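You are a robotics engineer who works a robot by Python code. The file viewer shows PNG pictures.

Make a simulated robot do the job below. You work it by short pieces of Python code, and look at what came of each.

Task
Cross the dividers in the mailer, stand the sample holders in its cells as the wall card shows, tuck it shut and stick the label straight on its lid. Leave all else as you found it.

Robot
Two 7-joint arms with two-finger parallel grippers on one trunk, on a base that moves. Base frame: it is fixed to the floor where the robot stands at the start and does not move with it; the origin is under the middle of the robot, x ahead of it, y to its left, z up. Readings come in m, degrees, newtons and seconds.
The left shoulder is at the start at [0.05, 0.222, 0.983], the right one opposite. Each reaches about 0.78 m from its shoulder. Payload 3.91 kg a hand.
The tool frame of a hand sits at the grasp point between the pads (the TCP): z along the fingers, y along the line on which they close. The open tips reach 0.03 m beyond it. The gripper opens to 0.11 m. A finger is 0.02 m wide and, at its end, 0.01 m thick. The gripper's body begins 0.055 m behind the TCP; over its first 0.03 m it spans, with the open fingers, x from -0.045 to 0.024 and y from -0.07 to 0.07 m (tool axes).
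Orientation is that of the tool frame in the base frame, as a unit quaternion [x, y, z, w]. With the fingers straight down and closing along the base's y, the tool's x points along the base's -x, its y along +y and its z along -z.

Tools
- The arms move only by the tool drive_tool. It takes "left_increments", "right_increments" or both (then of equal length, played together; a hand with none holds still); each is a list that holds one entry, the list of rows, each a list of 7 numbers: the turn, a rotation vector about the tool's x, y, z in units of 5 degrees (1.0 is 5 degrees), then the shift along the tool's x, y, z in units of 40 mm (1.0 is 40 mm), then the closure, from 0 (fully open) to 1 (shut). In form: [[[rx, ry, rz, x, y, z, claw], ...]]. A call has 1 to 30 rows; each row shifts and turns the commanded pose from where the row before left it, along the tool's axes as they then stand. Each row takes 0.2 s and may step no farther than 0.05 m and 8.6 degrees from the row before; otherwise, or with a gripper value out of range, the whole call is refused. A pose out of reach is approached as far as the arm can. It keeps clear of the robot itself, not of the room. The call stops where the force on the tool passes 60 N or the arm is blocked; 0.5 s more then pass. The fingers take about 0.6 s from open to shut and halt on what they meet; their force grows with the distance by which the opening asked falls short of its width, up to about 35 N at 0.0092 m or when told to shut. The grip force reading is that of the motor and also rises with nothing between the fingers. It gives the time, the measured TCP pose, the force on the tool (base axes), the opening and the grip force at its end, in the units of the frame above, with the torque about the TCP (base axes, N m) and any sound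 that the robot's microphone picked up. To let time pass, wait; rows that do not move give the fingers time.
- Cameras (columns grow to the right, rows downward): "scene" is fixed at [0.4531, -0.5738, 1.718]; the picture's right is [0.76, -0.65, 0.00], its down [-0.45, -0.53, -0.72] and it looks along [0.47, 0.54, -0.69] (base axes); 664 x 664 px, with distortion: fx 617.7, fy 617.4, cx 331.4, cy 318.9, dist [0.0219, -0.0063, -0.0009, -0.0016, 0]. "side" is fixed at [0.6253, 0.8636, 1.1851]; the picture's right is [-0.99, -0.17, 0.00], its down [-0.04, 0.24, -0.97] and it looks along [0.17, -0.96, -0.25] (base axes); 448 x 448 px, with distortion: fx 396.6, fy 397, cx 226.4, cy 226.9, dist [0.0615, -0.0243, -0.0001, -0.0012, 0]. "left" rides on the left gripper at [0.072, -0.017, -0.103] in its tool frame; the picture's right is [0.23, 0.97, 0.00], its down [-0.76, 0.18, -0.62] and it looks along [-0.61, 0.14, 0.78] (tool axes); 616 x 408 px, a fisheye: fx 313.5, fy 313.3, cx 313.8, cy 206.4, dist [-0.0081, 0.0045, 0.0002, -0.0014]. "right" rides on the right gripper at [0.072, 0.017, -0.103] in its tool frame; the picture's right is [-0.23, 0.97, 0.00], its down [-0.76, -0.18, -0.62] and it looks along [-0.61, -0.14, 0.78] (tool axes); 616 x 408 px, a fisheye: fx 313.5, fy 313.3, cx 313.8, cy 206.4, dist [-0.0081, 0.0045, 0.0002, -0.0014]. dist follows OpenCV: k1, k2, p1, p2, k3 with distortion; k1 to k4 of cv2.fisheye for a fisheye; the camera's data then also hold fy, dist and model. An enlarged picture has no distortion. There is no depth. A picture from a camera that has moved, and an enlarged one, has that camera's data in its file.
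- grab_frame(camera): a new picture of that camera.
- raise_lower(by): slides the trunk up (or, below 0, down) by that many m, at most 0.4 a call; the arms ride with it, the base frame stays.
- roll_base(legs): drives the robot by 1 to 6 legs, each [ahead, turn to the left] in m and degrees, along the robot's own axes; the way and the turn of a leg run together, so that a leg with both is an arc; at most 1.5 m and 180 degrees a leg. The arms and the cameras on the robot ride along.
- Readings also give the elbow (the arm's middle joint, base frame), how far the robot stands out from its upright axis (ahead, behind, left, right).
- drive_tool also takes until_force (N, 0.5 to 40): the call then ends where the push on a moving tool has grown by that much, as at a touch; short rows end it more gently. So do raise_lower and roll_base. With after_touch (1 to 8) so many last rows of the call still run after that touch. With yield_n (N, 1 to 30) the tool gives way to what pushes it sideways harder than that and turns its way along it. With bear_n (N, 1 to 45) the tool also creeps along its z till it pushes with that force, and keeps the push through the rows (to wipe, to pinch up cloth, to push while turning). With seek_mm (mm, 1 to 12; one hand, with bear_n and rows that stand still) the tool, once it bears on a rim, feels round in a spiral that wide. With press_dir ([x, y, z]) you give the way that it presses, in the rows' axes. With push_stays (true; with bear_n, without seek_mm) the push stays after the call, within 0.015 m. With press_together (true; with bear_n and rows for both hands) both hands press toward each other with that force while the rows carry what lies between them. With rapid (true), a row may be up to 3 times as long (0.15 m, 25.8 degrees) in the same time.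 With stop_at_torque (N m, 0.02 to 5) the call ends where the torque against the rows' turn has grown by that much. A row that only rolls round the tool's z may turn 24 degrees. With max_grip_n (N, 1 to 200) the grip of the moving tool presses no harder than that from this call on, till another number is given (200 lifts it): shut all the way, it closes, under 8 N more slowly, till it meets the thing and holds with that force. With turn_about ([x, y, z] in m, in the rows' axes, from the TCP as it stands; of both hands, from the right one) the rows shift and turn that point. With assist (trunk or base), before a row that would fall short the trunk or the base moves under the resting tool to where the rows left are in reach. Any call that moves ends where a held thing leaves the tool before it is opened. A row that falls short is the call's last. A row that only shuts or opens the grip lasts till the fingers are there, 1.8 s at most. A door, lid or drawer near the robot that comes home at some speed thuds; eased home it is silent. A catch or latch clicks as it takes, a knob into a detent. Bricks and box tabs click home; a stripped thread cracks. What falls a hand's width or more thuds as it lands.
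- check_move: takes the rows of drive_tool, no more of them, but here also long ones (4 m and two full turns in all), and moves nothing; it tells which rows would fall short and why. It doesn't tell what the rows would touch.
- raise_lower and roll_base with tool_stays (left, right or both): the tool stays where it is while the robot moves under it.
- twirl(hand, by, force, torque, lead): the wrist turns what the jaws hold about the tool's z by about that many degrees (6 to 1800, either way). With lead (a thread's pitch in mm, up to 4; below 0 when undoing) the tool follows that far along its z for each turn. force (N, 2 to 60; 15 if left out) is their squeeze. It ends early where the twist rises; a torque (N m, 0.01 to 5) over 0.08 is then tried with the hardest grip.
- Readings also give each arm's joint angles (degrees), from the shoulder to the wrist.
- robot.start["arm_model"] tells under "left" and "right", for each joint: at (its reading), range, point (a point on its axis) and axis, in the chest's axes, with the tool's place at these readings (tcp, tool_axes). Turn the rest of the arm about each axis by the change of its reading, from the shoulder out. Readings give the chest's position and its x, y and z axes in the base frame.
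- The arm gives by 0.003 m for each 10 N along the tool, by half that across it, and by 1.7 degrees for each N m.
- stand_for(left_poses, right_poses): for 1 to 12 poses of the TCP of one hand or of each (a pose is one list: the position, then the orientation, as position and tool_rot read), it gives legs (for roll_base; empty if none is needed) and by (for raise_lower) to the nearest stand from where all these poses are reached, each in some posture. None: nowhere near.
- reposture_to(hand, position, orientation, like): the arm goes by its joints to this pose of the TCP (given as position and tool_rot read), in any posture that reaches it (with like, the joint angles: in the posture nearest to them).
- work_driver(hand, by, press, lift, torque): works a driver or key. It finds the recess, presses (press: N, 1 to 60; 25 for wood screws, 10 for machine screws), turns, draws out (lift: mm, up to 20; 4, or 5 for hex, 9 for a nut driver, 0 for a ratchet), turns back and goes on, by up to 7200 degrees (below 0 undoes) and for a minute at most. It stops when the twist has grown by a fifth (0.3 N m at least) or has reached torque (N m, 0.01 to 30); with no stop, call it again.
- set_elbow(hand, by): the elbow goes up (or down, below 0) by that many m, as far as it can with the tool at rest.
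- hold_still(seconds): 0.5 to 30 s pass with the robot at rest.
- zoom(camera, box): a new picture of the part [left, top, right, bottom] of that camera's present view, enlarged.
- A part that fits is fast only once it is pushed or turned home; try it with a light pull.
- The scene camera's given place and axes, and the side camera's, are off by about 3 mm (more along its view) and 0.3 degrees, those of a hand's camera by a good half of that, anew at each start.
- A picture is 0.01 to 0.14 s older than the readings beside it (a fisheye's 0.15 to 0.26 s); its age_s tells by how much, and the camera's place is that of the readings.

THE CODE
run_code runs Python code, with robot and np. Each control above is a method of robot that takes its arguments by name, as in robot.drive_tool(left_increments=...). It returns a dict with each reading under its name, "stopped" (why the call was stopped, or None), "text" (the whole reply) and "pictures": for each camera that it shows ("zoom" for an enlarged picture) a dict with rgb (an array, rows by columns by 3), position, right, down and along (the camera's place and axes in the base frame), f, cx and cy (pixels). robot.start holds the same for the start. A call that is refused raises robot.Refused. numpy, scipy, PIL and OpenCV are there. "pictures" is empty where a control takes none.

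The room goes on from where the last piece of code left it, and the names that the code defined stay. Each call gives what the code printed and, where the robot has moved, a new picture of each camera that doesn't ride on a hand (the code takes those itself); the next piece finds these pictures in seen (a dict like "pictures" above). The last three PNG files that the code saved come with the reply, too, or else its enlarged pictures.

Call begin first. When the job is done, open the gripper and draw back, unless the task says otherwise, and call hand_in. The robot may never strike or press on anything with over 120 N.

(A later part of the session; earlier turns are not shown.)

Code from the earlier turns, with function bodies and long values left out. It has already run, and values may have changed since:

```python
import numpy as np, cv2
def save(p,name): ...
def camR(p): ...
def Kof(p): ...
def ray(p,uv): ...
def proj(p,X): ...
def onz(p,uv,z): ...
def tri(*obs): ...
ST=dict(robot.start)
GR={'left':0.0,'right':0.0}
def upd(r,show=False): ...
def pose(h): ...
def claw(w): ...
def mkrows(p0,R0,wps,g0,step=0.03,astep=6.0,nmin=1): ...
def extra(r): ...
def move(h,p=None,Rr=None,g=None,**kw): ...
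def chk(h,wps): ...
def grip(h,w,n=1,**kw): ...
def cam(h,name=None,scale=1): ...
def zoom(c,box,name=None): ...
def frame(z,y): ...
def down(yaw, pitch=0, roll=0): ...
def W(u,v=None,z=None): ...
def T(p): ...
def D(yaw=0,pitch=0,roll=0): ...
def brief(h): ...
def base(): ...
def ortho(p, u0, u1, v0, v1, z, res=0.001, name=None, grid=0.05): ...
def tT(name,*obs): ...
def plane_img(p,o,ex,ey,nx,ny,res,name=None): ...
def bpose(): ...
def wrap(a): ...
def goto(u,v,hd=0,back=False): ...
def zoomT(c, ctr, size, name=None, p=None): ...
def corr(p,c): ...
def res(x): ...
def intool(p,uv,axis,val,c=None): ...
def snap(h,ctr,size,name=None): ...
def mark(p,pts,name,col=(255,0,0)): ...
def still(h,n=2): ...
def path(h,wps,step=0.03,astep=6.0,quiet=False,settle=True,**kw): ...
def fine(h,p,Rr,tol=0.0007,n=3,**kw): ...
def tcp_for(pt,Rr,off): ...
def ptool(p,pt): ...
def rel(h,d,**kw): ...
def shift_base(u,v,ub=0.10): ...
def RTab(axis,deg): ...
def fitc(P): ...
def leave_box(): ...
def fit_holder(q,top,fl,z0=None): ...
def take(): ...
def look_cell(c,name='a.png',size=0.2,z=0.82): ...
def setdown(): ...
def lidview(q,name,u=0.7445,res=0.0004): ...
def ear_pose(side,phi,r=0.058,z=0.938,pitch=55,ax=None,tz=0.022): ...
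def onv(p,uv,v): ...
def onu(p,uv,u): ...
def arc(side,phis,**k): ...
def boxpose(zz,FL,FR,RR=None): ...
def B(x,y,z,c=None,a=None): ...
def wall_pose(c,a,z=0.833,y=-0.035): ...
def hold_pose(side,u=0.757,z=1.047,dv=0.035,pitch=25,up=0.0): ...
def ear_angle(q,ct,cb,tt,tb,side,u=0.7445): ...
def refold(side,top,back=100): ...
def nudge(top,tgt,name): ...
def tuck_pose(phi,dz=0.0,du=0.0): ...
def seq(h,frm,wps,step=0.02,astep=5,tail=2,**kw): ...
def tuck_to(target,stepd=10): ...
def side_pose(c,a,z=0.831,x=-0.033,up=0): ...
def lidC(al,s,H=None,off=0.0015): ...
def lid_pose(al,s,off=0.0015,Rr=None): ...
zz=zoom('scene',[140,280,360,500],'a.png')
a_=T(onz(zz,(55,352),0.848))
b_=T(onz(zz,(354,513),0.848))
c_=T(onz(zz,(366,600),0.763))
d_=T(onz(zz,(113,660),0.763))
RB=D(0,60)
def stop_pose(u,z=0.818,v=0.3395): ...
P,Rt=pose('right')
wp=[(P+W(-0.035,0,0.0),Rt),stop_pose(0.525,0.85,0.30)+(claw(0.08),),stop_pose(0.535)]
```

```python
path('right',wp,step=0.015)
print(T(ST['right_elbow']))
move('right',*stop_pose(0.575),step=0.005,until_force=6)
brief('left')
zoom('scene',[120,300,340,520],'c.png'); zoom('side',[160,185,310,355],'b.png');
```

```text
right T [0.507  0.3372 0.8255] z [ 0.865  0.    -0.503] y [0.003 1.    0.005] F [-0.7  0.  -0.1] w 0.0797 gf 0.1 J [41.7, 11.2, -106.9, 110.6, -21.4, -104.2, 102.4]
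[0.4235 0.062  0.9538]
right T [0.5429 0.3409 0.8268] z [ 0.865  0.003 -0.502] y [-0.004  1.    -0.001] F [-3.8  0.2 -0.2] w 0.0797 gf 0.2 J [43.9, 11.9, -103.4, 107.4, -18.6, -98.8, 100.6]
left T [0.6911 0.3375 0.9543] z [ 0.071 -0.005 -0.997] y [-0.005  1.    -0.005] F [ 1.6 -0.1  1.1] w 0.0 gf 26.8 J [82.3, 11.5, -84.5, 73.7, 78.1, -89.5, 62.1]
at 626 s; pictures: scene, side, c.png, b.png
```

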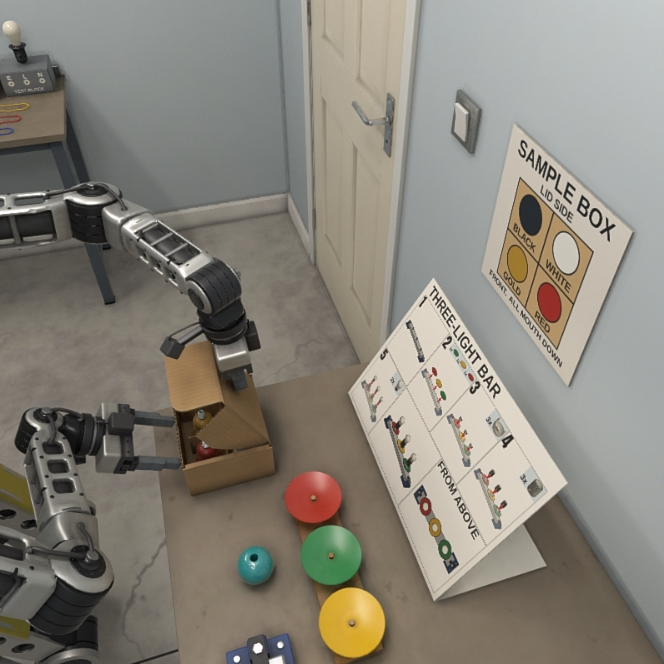

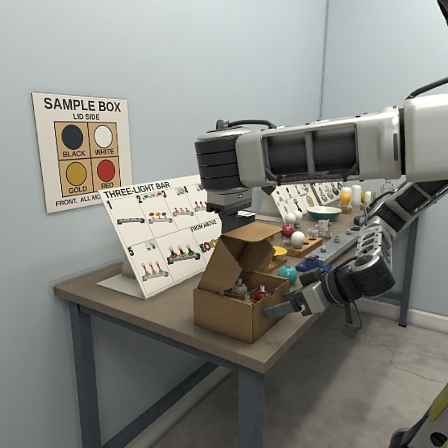

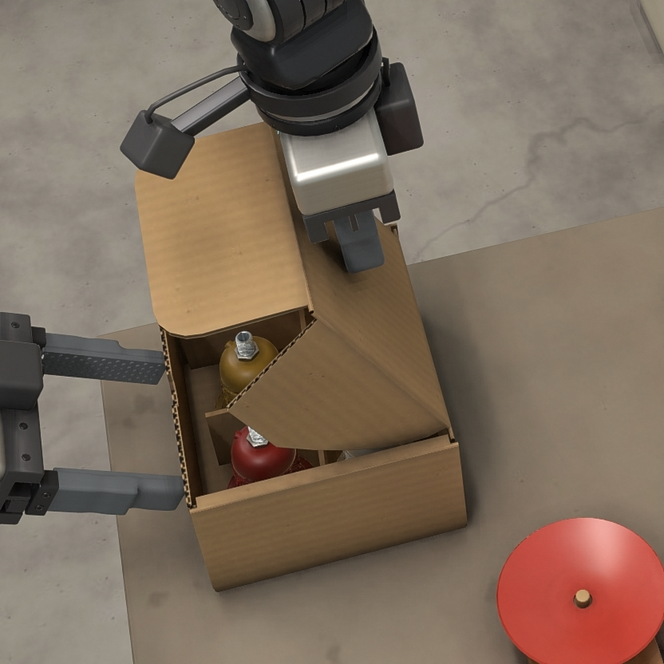

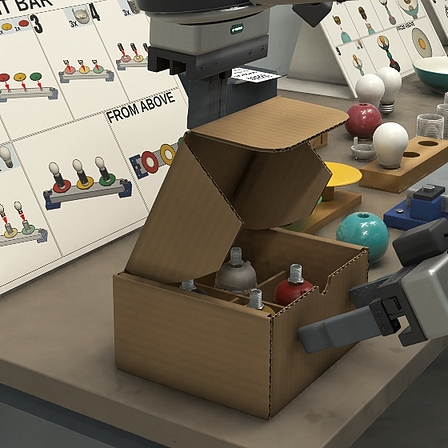

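```python
move('right',*stop_pose(0.598),step=0.004,until_force=5)
brief('left')
zz=zoom('scene',[140,300,340,510],'c.png'); zd=zoom('side',[165,195,305,345],'b.png');
q=snap('right',[0.66,0.34,0.88],0.24,'a.png')
```

```text
STOPPED: stopped in row 7 (right hand): the force on the tool changed by as much as was asked; the commanded pose now lies on the row's line, as far along as the tool got
right T [0.5658 0.3376 0.8258] z [ 0.866  0.003 -0.5  ] y [-0.003  1.    -0.   ] F [-0.1 -0.7  0.2] w 0.0797 gf 0.1 J [45.7, 12.4, -102.0, 105.0, -16.7, -95.3, 100.4]
left T [0.6912 0.3396 0.955 ] z [ 0.069 -0.006 -0.998] y [-0.005  1.    -0.006] F [0.4 1.1 0.2] w 0.0 gf 26.1 J [82.3, 11.5, -84.5, 73.7, 78.2, -89.6, 62.1]
at 628 s; pictures: scene, side, c.png, b.png, a.png
```

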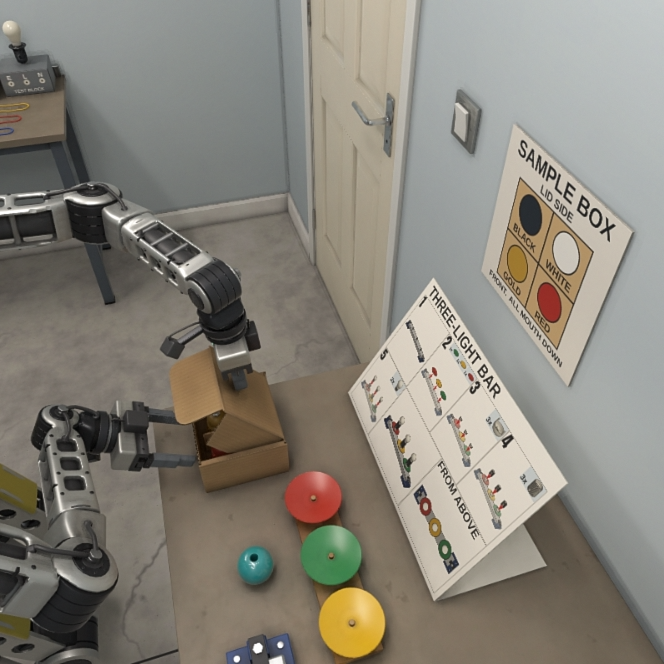

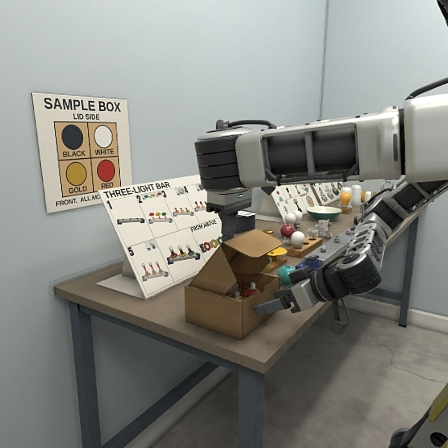

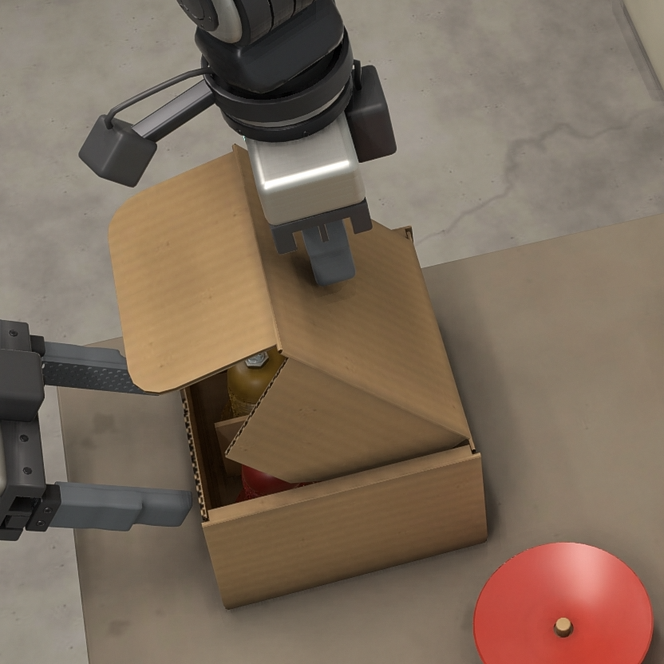

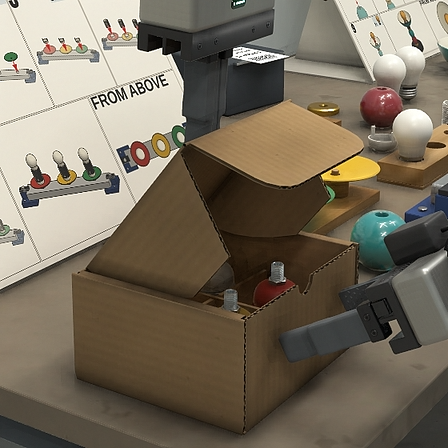

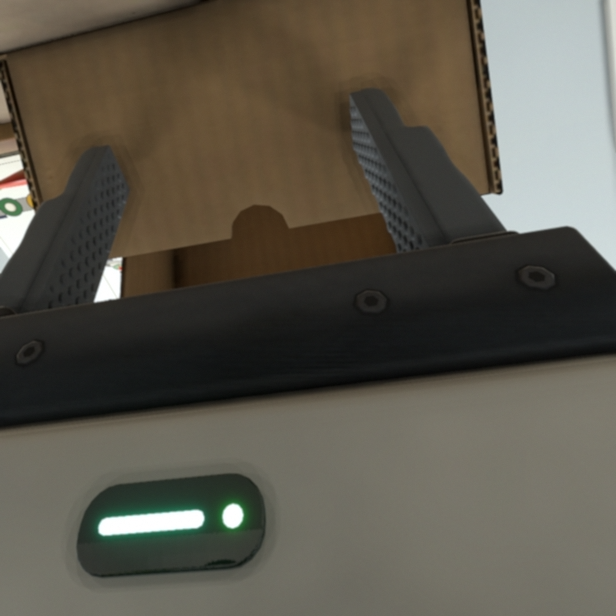

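```python
def state(zz,hR,cR,tR=None,FR=None):
    # right-side points in the scene zoom, cut with their v planes
    h=onv(zz,hR,0.262); c=onv(zz,cR,0.268); print('hinge',h,'crease',c)
crR=tT('crease R',(zz,(279,347)),(zd,(291,101)))
crL=tT('crease L',(zz,(235,146)),(zd,(183,149)))
FRt=tT('FR top',(zz,(203,524)),(zd,(357,245)))
RRt=T(onz(zz,(472,446),0.848)); print('hinge R',RRt)
RLt=tT('RL top',(zz,(411,228)),(zd,(74,274)))
cr=(crR+crL)/2; print('alpha',np.degrees(np.arctan2(cr[2]-0.849,RRt[0]-cr[0])),np.hypot(cr[2]-0.849,RRt[0]-cr[0]))
print('tuck tip mid',onv(zz,(117,300),0.3395), T(onz(zz,(117,300),0.925)))
zoom('side',[180,250,260,320],'a.png'); zoom('scene',[195,410,295,480],'b.png');
```

```text
crease R [0.6555 0.2703 0.9572] [0.0027, 0.0027]
crease L [0.6561 0.4138 0.9543] [0.0019, 0.0019]
FR top [0.6009 0.2576 0.8466] [0.002, 0.002]
hinge R [0.7466 0.2647 0.848 ]
RL top [0.7466 0.4238 0.8465] [0.0021, 0.0021]
alpha 49.63512109037524 0.14015541638937246
tuck tip mid [0.5841 0.3395 0.9395] [0.5829 0.3521 0.925 ]
at 628 s; pictures: a.png, b.png
```

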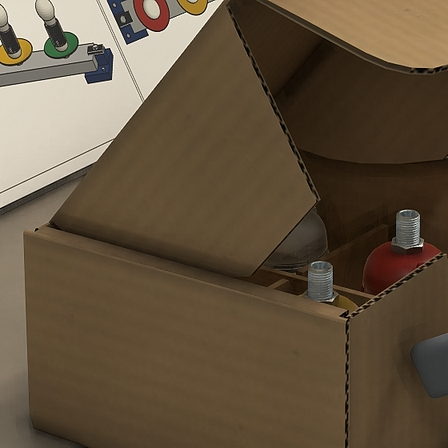

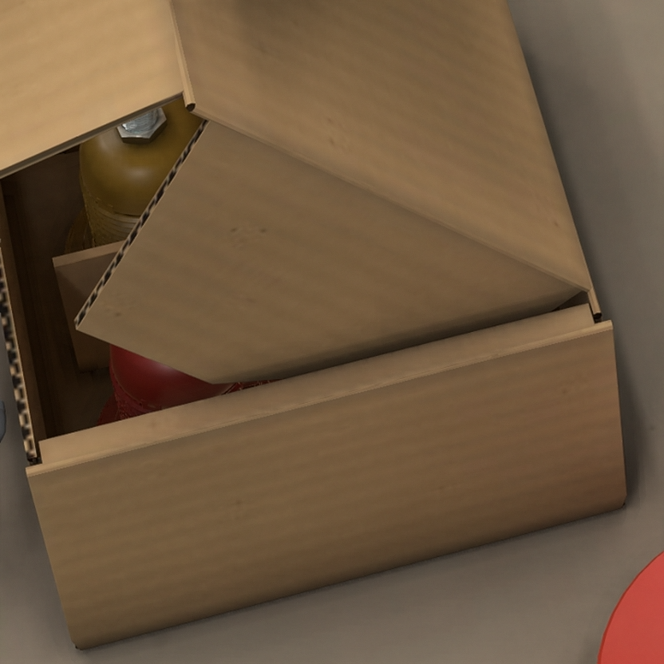

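```python
HG=np.array([0.7455,0.3395,0.848])
path('left',[lid_pose(a,s) for a,s in((48,0.088),(45,0.078),(42,0.068),(39,0.058))],step=0.004,until_force=6)
brief('right')
zz=zoom('scene',[140,320,320,510],'c.png'); zd=zoom('side',[170,215,300,345],'b.png');
```

```text
left T [0.7069 0.3384 0.9142] z [ 0.07  -0.001 -0.998] y [ 0.001  1.    -0.001] F [ 0.8 -0.2  3.3] w 0.0 gf 27.2 J [78.8, 9.0, -86.0, 66.9, 75.5, -85.5, 58.0]
right T [0.5656 0.3376 0.8259] z [ 0.866  0.003 -0.5  ] y [-0.003  1.    -0.   ] F [-0.2  0.4 -0.2] w 0.0797 gf 0.1 J [45.7, 12.5, -102.0, 105.0, -16.7, -95.3, 100.4]
at 631 s; pictures: scene, side, c.png, b.png
```

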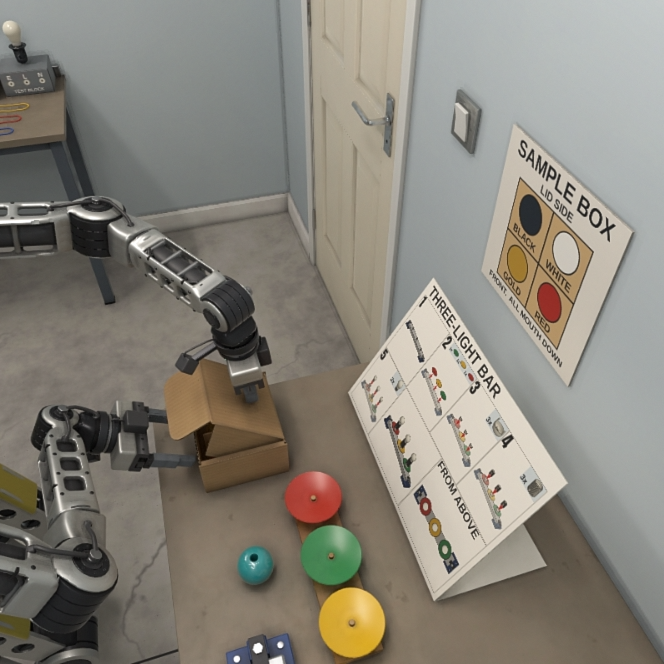

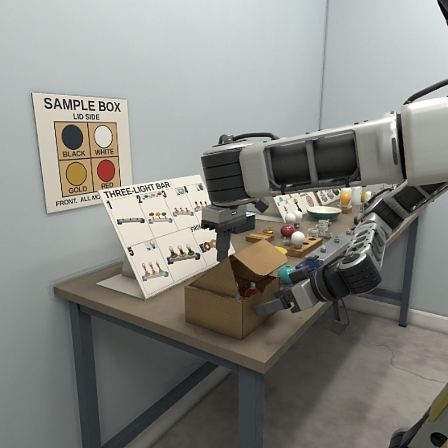

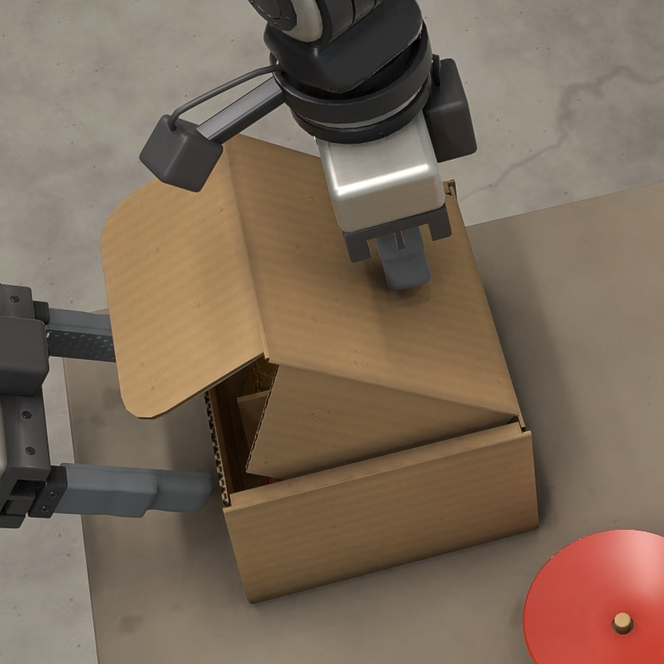

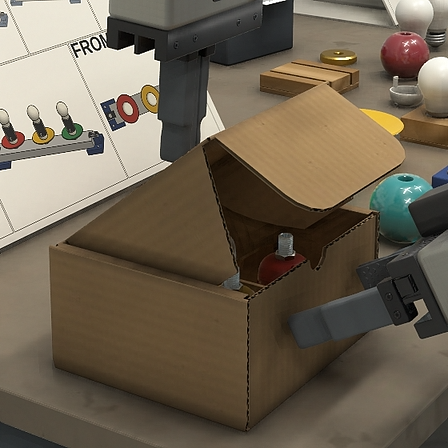

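```python
crR=tT('crease R',(zz,(266,358)),(zd,(328,83)))
tpL=tT('tip L',(zz,(101,245)),(zd,(322,210)))
tpR=tT('tip R',(zz,(124,403)),(zd,(403,163)))
al=np.degrees(np.arctan2(crR[2]-0.849,0.7466-crR[0])); d=(tpL+tpR)/2-crR; print('alpha',al,'phi',al+np.degrees(np.arctan2(-d[2],-d[0])),np.hypot(d[0],d[2]))
def tuckP(al,ph,d,off=0.0015,H=np.array([0.7455,0.3395,0.849])):
    a=np.radians(al); b=np.radians(al-ph)
    c=H+0.140*np.array([-np.cos(a),0,np.sin(a)])
    return c+d*np.array([-np.cos(b),0,np.sin(b)])+off*np.array([np.sin(b),0,np.cos(b)])
for ph in(72,80,90,100,108): print(ph,tuckP(al,ph,0.055),tuckP(al,ph,0.076))
```

```text
crease R [0.6343 0.2691 0.9356] [0.0018, 0.0018]
tip L [0.5688 0.3902 0.8981] [0.0003, 0.0003]
tip R [0.5676 0.2913 0.8988] [0.0019, 0.0019]
alpha 37.659013190671224 phi 66.98994320843288 0.07585029221175285
72 [0.5884 0.3395 0.9047] [0.5711 0.3395 0.8929]
80 [0.593  0.3395 0.8986] [0.5775 0.3395 0.8845]
90 [0.5999 0.3395 0.8919] [0.587  0.3395 0.8753]
100 [0.6078 0.3395 0.8865] [0.5981 0.3395 0.8679]
108 [0.6148 0.3395 0.8832] [0.6077 0.3395 0.8635]
at 631 s; pictures: none, as the robot has not moved
```

```python
AL=al
def push_pose(al,ph,d=0.055,gap=0.0):
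    b=np.radians(al-ph); n=np.array([np.sin(b),0,np.cos(b)]); x=T(RB.apply([1,0,0]))
    return tcp_for(tuckP(al,ph,d)+n*(0.007*abs(n@x)+gap),RB,[0,0,0.03]),RB
wp=[stop_pose(0.545,0.825)+(1.0,),stop_pose(0.54,0.915),push_pose(AL,67,gap=0.015)]
chk('right',wp+[push_pose(AL,p) for p in(67,90,110)]+[push_pose(27,110,0.05)])
path('right',wp,step=0.015)
path('right',[push_pose(AL,p) for p in(67,74,81,88,95)],step=0.003,until_force=7)
brief('left')
zz=zoom('scene',[140,320,320,510],'c.png'); zd=zoom('side',[170,215,300,345],'b.png');
```

```text
every row is in reach
right T [0.5527 0.3402 0.9395] z [ 0.868 -0.003 -0.497] y [0.004 1.    0.   ] F [-0.5  0.2  0.5] w 0.0 gf 19.6 J [47.1, 10.6, -89.5, 121.5, -14.0, -110.2, 84.5]
right T [0.5748 0.3409 0.9053] z [ 0.868 -0.004 -0.496] y [ 0.001  1.    -0.006] F [-1.1 -1.2  0.6] w 0.0 gf 19.2 J [45.4, 12.4, -90.0, 114.7, -15.1, -102.0, 86.5]
left T [0.7066 0.3395 0.9151] z [ 0.073  0.001 -0.997] y [0.001 1.    0.001] F [0.6 0.7 0.8] w 0.0 gf 26.0 J [78.7, 9.1, -86.1, 66.9, 75.3, -85.4, 58.0]
at 638 s; pictures: scene, side, c.png, b.png
```

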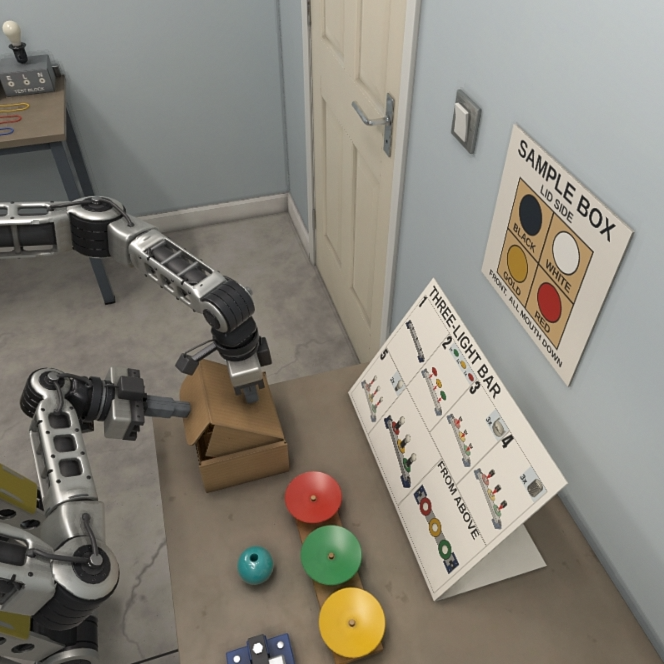

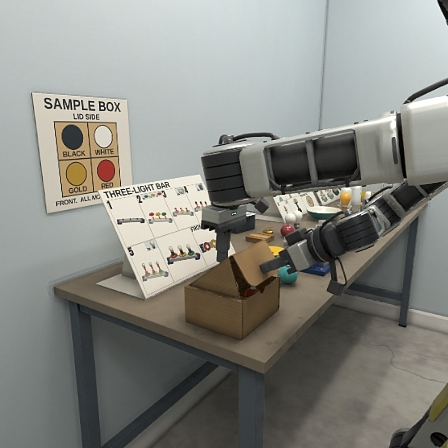

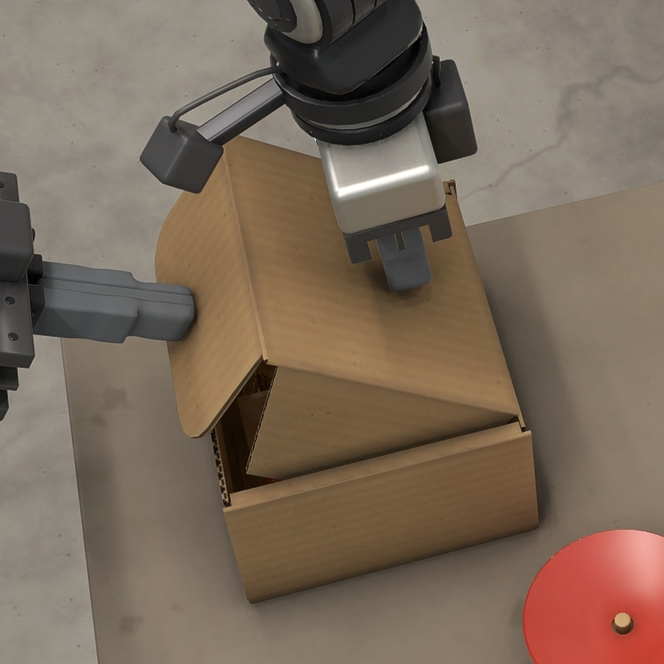

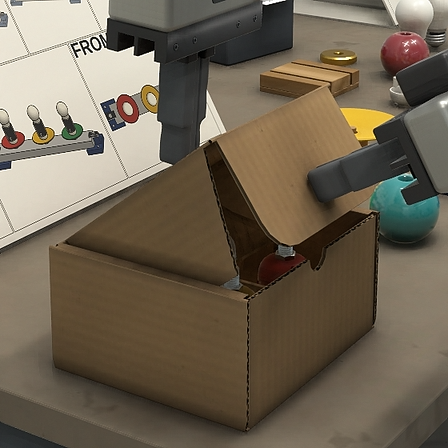

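```python
path('right',[push_pose(AL,p,0.054) for p in(100,105,110)],step=0.003,until_force=7)
brief('left')
zz=zoom('scene',[170,350,300,500],'c.png'); zd=zoom('side',[205,235,295,325],'b.png');
q=snap('right',[0.605,0.34,0.86],0.2,'a.png')
```

```text
right T [0.5893 0.3409 0.898 ] z [ 0.864  0.003 -0.504] y [-0.003  1.     0.002] F [-2.  -1.2  0.6] w 0.0 gf 18.9 J [46.4, 13.3, -89.6, 112.7, -13.4, -98.7, 87.3]
left T [0.7068 0.3394 0.9155] z [ 0.075  0.002 -0.997] y [0.001 1.    0.002] F [1.2 0.1 0.8] w 0.0 gf 27.1 J [78.7, 9.1, -86.0, 66.9, 75.3, -85.3, 58.1]
at 639 s; pictures: scene, side, c.png, b.png, a.png
```

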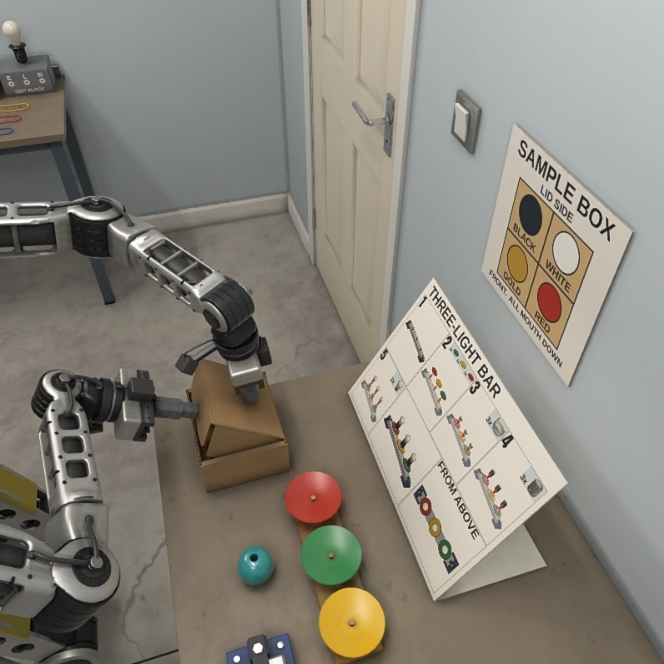

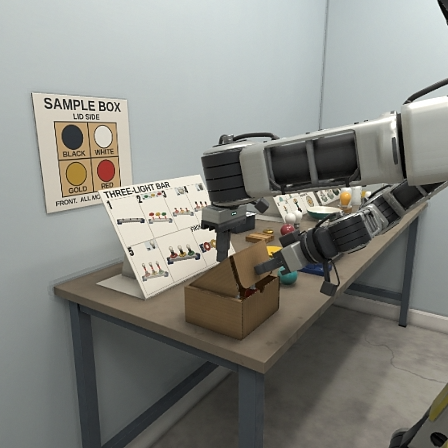

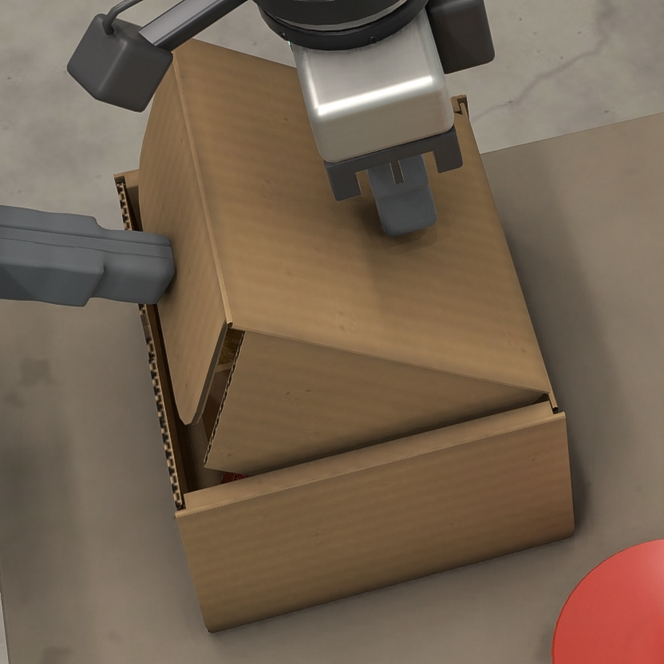

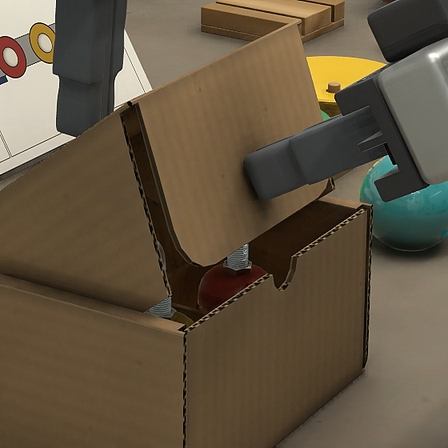

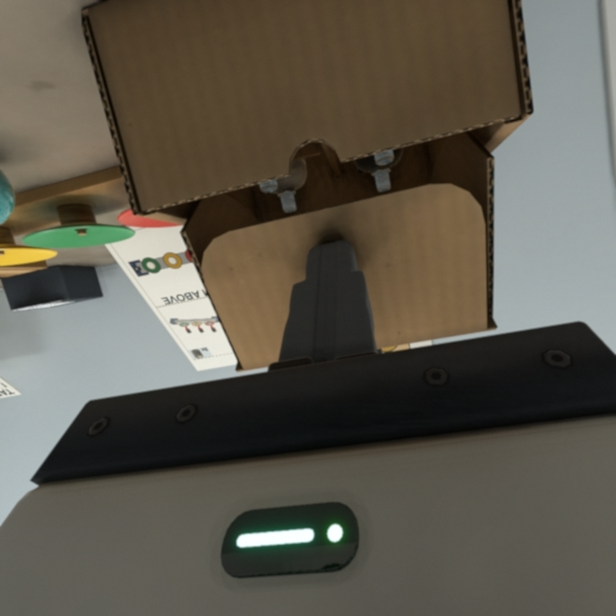

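```python
tpL=tT('tip L',(zz,(139,197)),(zd,(215,264)))
crR=tT('crease R',(zz,(229,324)),(zd,(297,23)))
crL=tT('crease L',(zz,(177,36)),(zd,(125,107)))
FLi=tT('front wall L',(zz,(122,181)),(zd,(189,329)))
FRi=tT('front wall R',(zz,(181,507)),(zd,(366,207)))
print('tip line',T(onz(zz,[(140,205),(160,312),(178,410)],tpL[2])))
print('wall line',T(onz(zz,[(126,184),(155,350),(183,505)],FLi[2])))
print('tip radius',np.hypot(0.7466-tpL[0],tpL[2]-0.849))
```

```text
tip L [0.607  0.3924 0.8655] [0.0041, 0.0041]
crease R [0.6352 0.269  0.9339] [0.0014, 0.0014]
crease L [0.6365 0.4116 0.9327] [0.002, 0.002]
front wall L [0.6017 0.4189 0.8476] [0.0029, 0.0029]
front wall R [0.6033 0.2584 0.8472] [0.0025, 0.0025]
tip line [[0.6105 0.3908 0.8655]
 [0.6109 0.3361 0.8655]
 [0.6113 0.2892 0.8655]]
wall line [[0.6056 0.4187 0.8476]
 [0.6058 0.3326 0.8476]
 [0.6064 0.2601 0.8476]]
tip radius 0.14052515762197645
at 639 s; pictures: none, as the robot has not moved
```

```python
def both(lw,rw,**kw):
    L=[];Rw_=[]
    for i in range(1,len(lw)):
        L+=mkrows(lw[i-1][0],lw[i-1][1],[lw[i]],GR['left'],1,90); Rw_+=mkrows(rw[i-1][0],rw[i-1][1],[rw[i]],GR['right'],1,90)
    r=upd(robot.drive_tool(left_increments=[L],right_increments=[Rw_],**kw)); print(extra(r)); brief('left'); brief('right'); return r
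das=np.linspace(0,10,11)
both([lid_pose(39-d,0.058) for d in das],[push_pose(AL-d,110+0.1*d,0.054-0.0004*d) for d in das],until_force=6)
zz=zoom('scene',[170,350,300,500],'c.png'); zd=zoom('side',[205,235,295,325],'b.png');
q=snap('right',[0.605,0.34,0.86],0.2,'a.png')
```

```text
left T [0.7017 0.3387 0.9062] z [ 0.075  0.002 -0.997] y [0.001 1.    0.002] F [ 2.6 -0.2  2.5] w 0.0 gf 26.4 J [77.9, 9.5, -86.3, 68.2, 74.6, -84.8, 59.0]
right T [0.5858 0.3391 0.8792] z [ 0.864  0.004 -0.503] y [-0.005  1.     0.001] F [-2.9  1.  -0.1] w 0.0 gf 19.9 J [44.5, 13.4, -91.0, 110.5, -15.6, -96.6, 88.9]
at 642 s; pictures: scene, side, c.png, b.png, a.png
```

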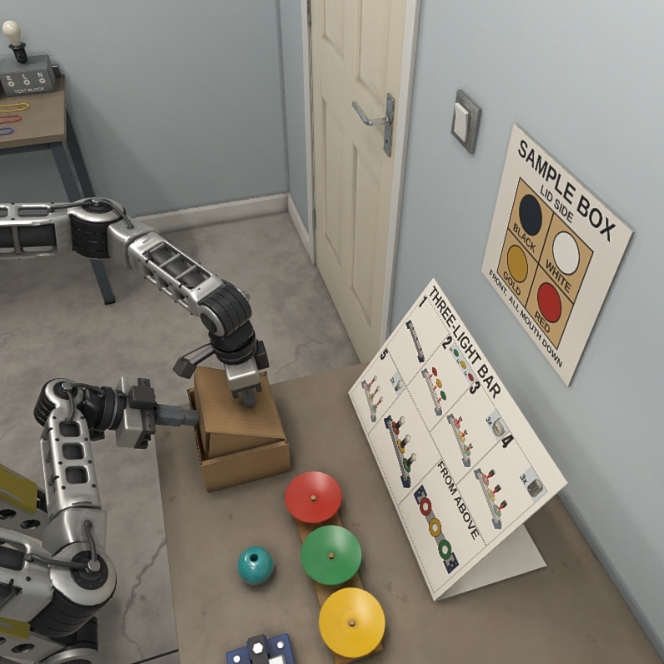

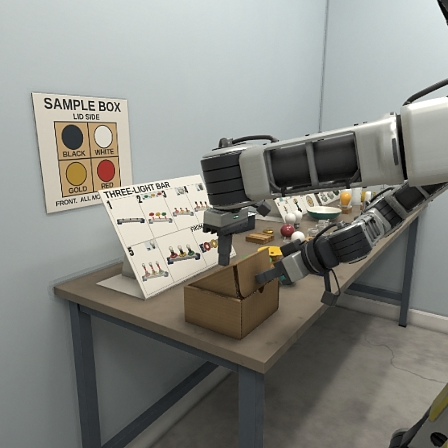

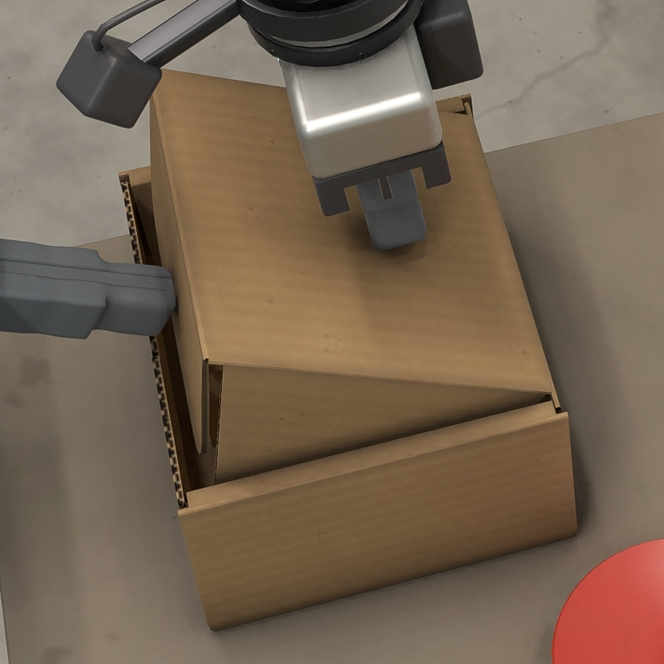

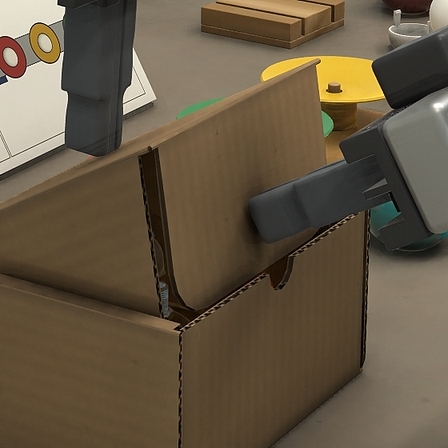

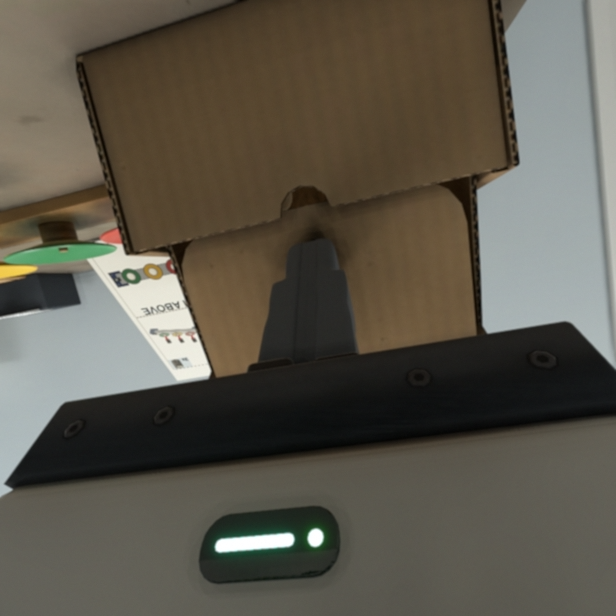

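```python
das=np.linspace(0,6,7); Pr=push_pose(AL-10,111,0.05)
both([lid_pose(29-d,0.058) for d in das],[(Pr[0]+W(-0.0005*d,0,-0.0006*d),Pr[1]) for d in das],until_force=6)
zd=zoom('side',[205,235,295,325],'a.png');
rel('right',[-0.012,0,0.001],step=0.002)
brief('left')
zz=zoom('scene',[170,350,300,500],'c.png'); zd=zoom('side',[205,235,295,325],'b.png');
```

```text
left T [0.6975 0.3388 0.9028] z [ 0.078 -0.002 -0.997] y [-0.001  1.    -0.002] F [ 3.2 -0.5  2.2] w 0.0 gf 26.5 J [77.4, 9.9, -86.5, 69.1, 74.1, -84.5, 59.7]
right T [0.5833 0.3391 0.8747] z [ 0.864  0.003 -0.504] y [-0.003  1.     0.002] F [-2. -0.  0.] w 0.0 gf 19.2 J [43.9, 13.4, -91.4, 110.4, -16.2, -96.7, 89.3]
right T [0.5732 0.3388 0.8762] z [ 0.864  0.004 -0.503] y [-0.005  1.     0.001] F [ 0.8  0.4 -0.2] w 0.0 gf 19.1 J [43.1, 13.4, -92.0, 112.1, -17.4, -98.5, 89.2]
left T [0.6988 0.3385 0.902 ] z [ 0.074 -0.001 -0.997] y [-0.001  1.    -0.001] F [-0.  -0.2  1.3] w 0.0 gf 27.3 J [77.2, 9.9, -86.6, 69.0, 74.2, -84.5, 59.6]
at 645 s; pictures: scene, side, a.png, c.png, b.png
```

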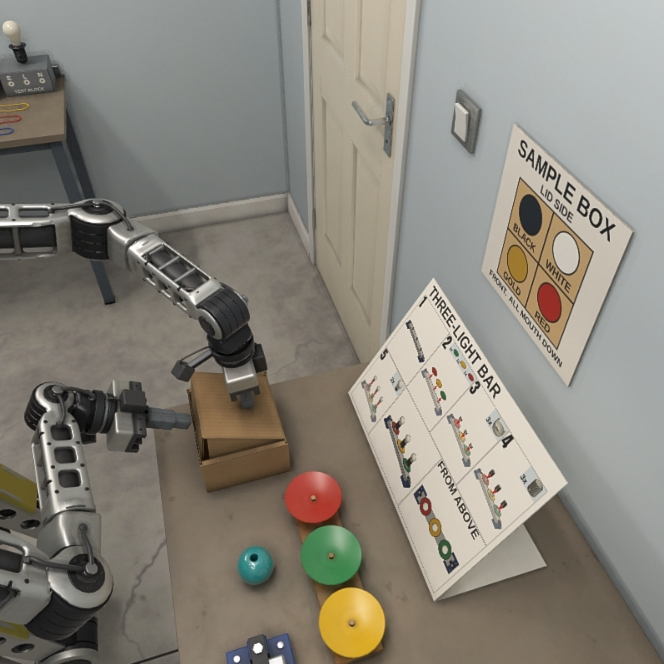

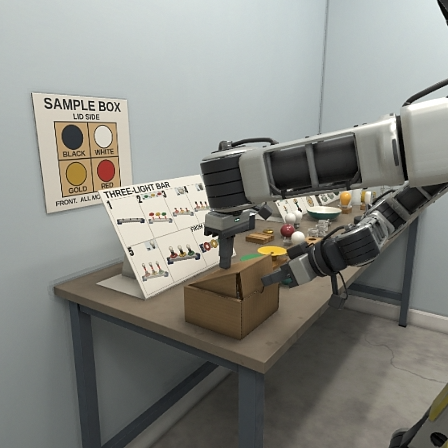

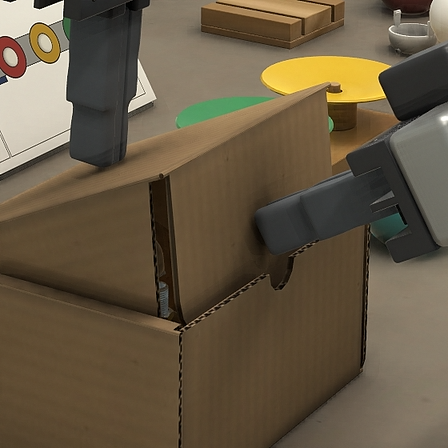

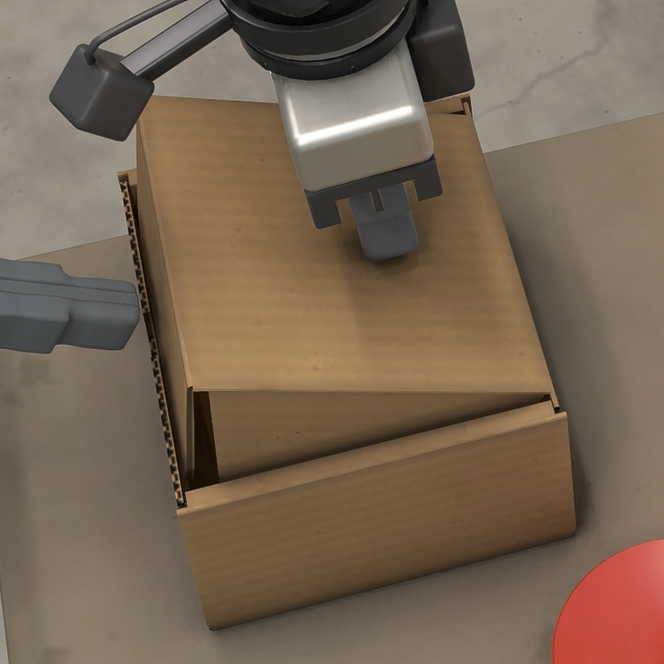

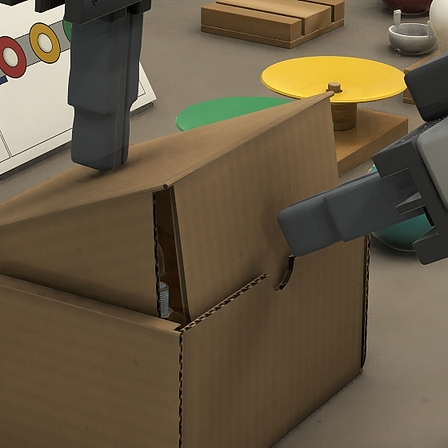

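```python
rel('right',[-0.03,-0.03,0.02],step=0.012)
move('right',W(0.55,0.12,0.95),D(0,45))
r=path('left',[lid_pose(a,0.059) for a in(19,15,11,7,4)],step=0.002,until_force=7)
zz=zoom('scene',[170,350,300,500],'c.png'); zd=zoom('side',[175,235,295,345],'b.png');
```

```text
right T [0.5404 0.3092 0.896 ] z [ 0.863  0.005 -0.505] y [-0.004  1.     0.003] F [-0.5  0.4  0.3] w 0.0 gf 18.9 J [42.7, 18.5, -93.8, 123.3, -18.9, -104.7, 88.6]
right T [0.5528 0.1579 0.9379] z [ 0.74   0.001 -0.672] y [-0.     1.     0.002] F [-0.2  0.5 -0.8] w 0.0 gf 18.9 J [48.5, 54.1, -79.5, 143.8, 9.4, -89.9, 83.7]
left T [0.6908 0.3394 0.8827] z [ 0.067  0.    -0.998] y [0.001 1.    0.   ] F [-0.7 -1.3  1.8] w 0.0 gf 26.1 J [75.2, 10.2, -87.2, 69.6, 73.1, -83.3, 60.1]
at 651 s; pictures: scene, side, c.png, b.png
```

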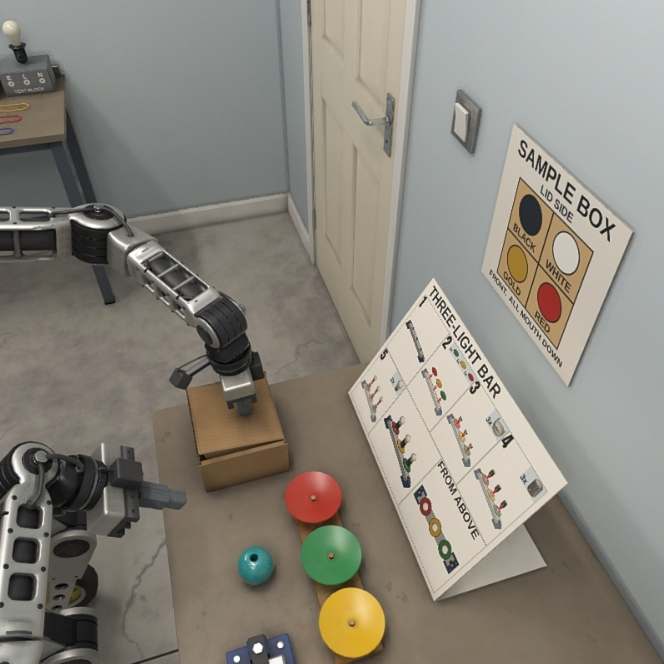

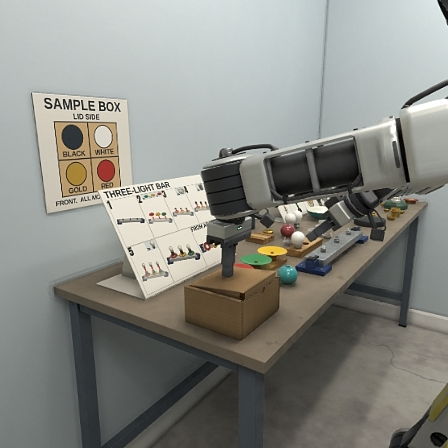

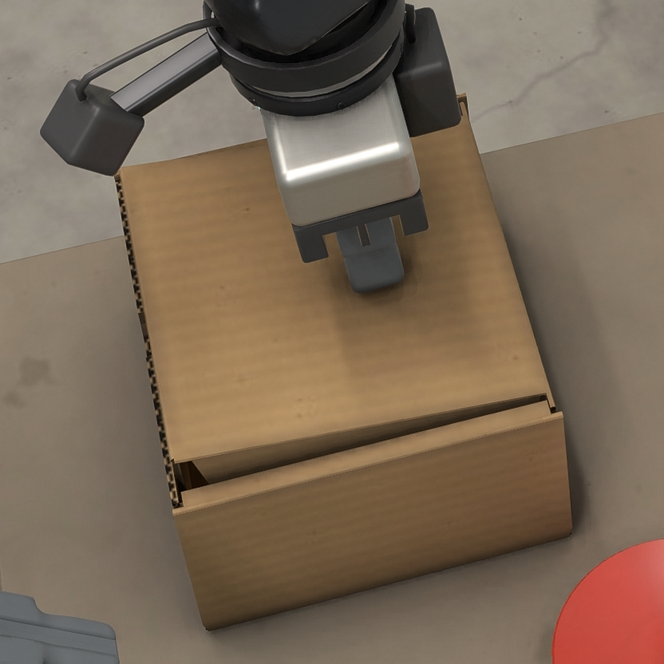

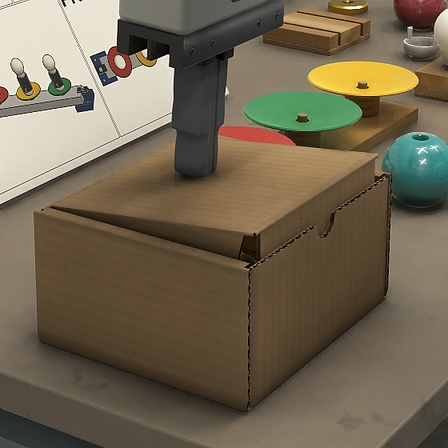

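```python
rel('left',[0,0,0.035],step=0.006)
zd=zoom('side',[175,235,295,345],'a.png');
move('left',*lid_pose(17,0.122),step=0.015)
r=path('left',[lid_pose(a,0.125) for a in(8,4,0)],step=0.002,until_force=8)
zz=zoom('scene',[170,350,300,500],'c.png'); zd=zoom('side',[175,235,295,345],'b.png');
print(r['text'])
```

```text
left T [0.6922 0.3388 0.9163] z [ 0.069  0.002 -0.998] y [0.001 1.    0.003] F [1.1 0.3 0.6] w 0.0 gf 26.9 J [79.3, 10.9, -86.6, 72.0, 76.2, -86.3, 61.3]
left T [0.6339 0.3415 0.9152] z [ 0.069  0.003 -0.998] y [-0.001  1.     0.002] F [0.1 0.5 0.1] w 0.0 gf 26.7 J [77.5, 16.5, -86.8, 89.2, 74.3, -88.4, 72.7]
left T [0.6261 0.3373 0.8786] z [ 0.065  0.002 -0.998] y [-0.001  1.     0.002] F [-0.1 -0.5  1.5] w 0.0 gf 26.5 J [74.5, 15.8, -89.8, 88.3, 71.5, -84.7, 73.5]
t: 658.4
left_position: [0.7093, 0.051, 0.8786]
left_tool_rot: [0.209, 0.977, -0.006, 0.032]
left_wrist_force: [-0.3, -0.4, 1.5]
left_torque: [0.01, 0.0, 0.03]
left_grip_width: 0.0
left_finger_force: 26.5
left_joint angles: [74.5, 15.8, -89.8, 88.3, 71.5, -84.7, 73.5]
left_elbow: [0.7153, 0.3432, 1.0968]
right_position: [0.5688, -0.0826, 0.9378]
right_tool_rot: [0.193, 0.894, -0.085, 0.396]
right_wrist_force: [0.1, 0.2, 0.2]
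right_torque: [0.0, 0.01, 0.04]
right_grip_width: 0.0
right_finger_force: 19.0
right_joint angles: [48.9, 54.0, -79.2, 144.1, 9.9, -90.4, 83.6]
right_elbow: [0.2876, -0.2709, 1.0513]
left joints allow a turn about the tool's z of: [240.0, -120.0]
trunk travel left (down, up): [-0.418, 0.065]
robot x, y, heading: [0.2949, 0.2189, -24.2]
stands out: [0.487, 0.293, 0.339, 0.514]
chest position: [0.2982, 0.2208, 1.1723]
chest axes: [[0.911, -0.4124, 0.0001], [0.4124, 0.911, 0.0], [-0.0001, 0.0, 1.0]]
at 658 s; pictures: scene, side, a.png, c.png, b.png
```

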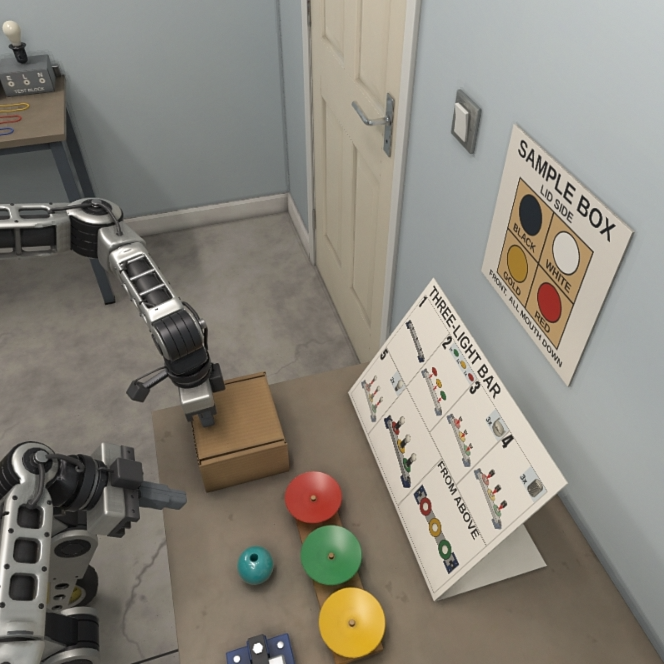

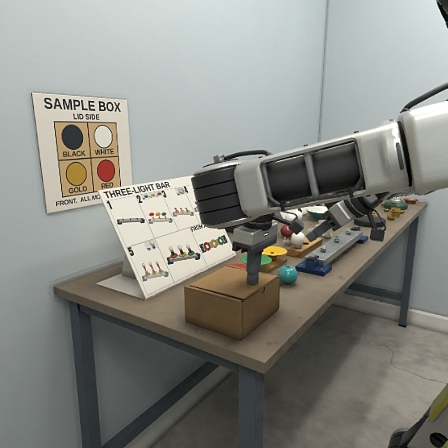

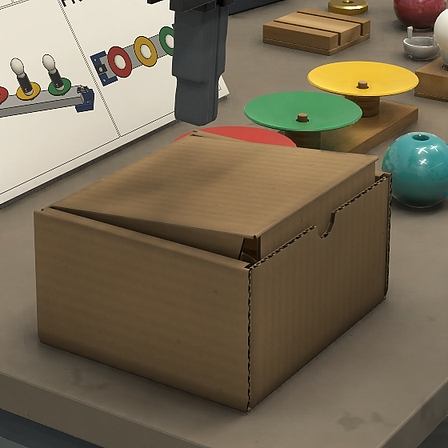

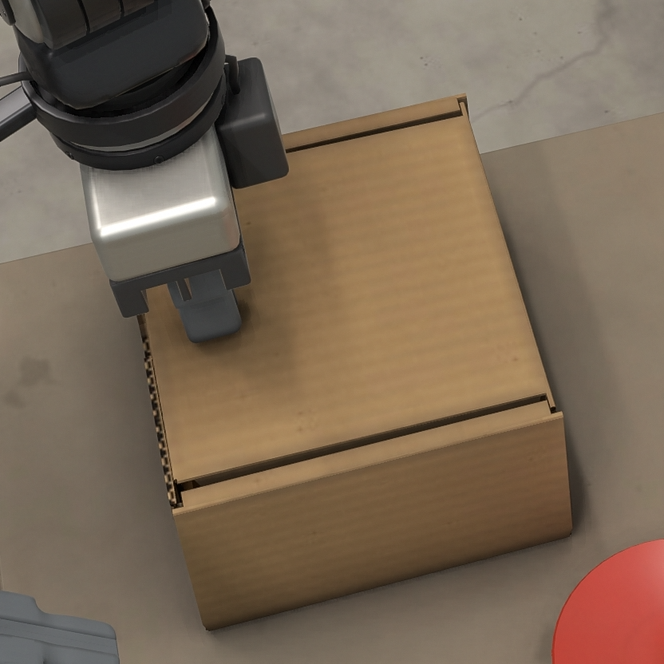

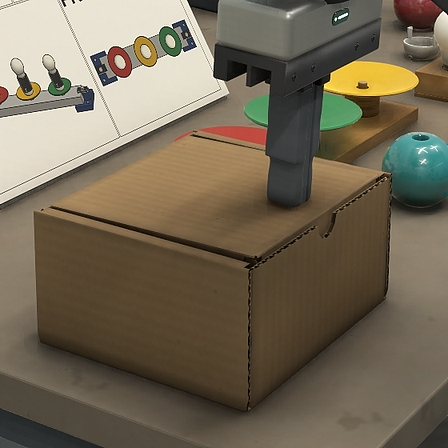

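```python
for i in range(3):
    r=rel('left',[0,0,-0.002],step=0.001,until_force=5)
    if r['stopped'] or T(ST['left_wrist_force'])[2]>5: break
zd=zoom('side',[175,235,295,345],'a.png');
rel('left',[0,0,0.04],step=0.008)
r=upd(robot.hold_still(seconds=3)); print(extra(r))
zz=zoom('scene',[170,350,300,500],'c.png'); zd=zoom('side',[175,235,295,345],'b.png');
```

```text
left T [0.6269 0.3374 0.8776] z [ 0.067  0.002 -0.998] y [-0.001  1.     0.002] F [-0.9 -0.2  0.7] w 0.0 gf 26.6 J [74.3, 15.7, -89.8, 88.2, 71.4, -84.5, 73.5]
left T [0.6263 0.3373 0.8754] z [ 0.067  0.002 -0.998] y [-0.001  1.     0.002] F [-0.1  0.6  0.6] w 0.0 gf 26.3 J [74.1, 15.7, -89.9, 88.1, 71.2, -84.3, 73.5]
left T [0.6258 0.3383 0.8729] z [ 0.067  0.002 -0.998] y [-0.001  1.     0.002] F [-0.6 -0.5  0.2] w 0.0 gf 26.8 J [73.9, 15.7, -90.1, 87.9, 71.0, -84.1, 73.4]
left T [0.6259 0.3384 0.9133] z [ 0.067  0.002 -0.998] y [-0.001  1.     0.002] F [-0.3  0.1 -0.2] w 0.0 gf 26.7 J [77.2, 16.4, -87.0, 90.6, 74.1, -88.6, 74.1]
at 665 s; pictures: scene, side, a.png, c.png, b.png
```

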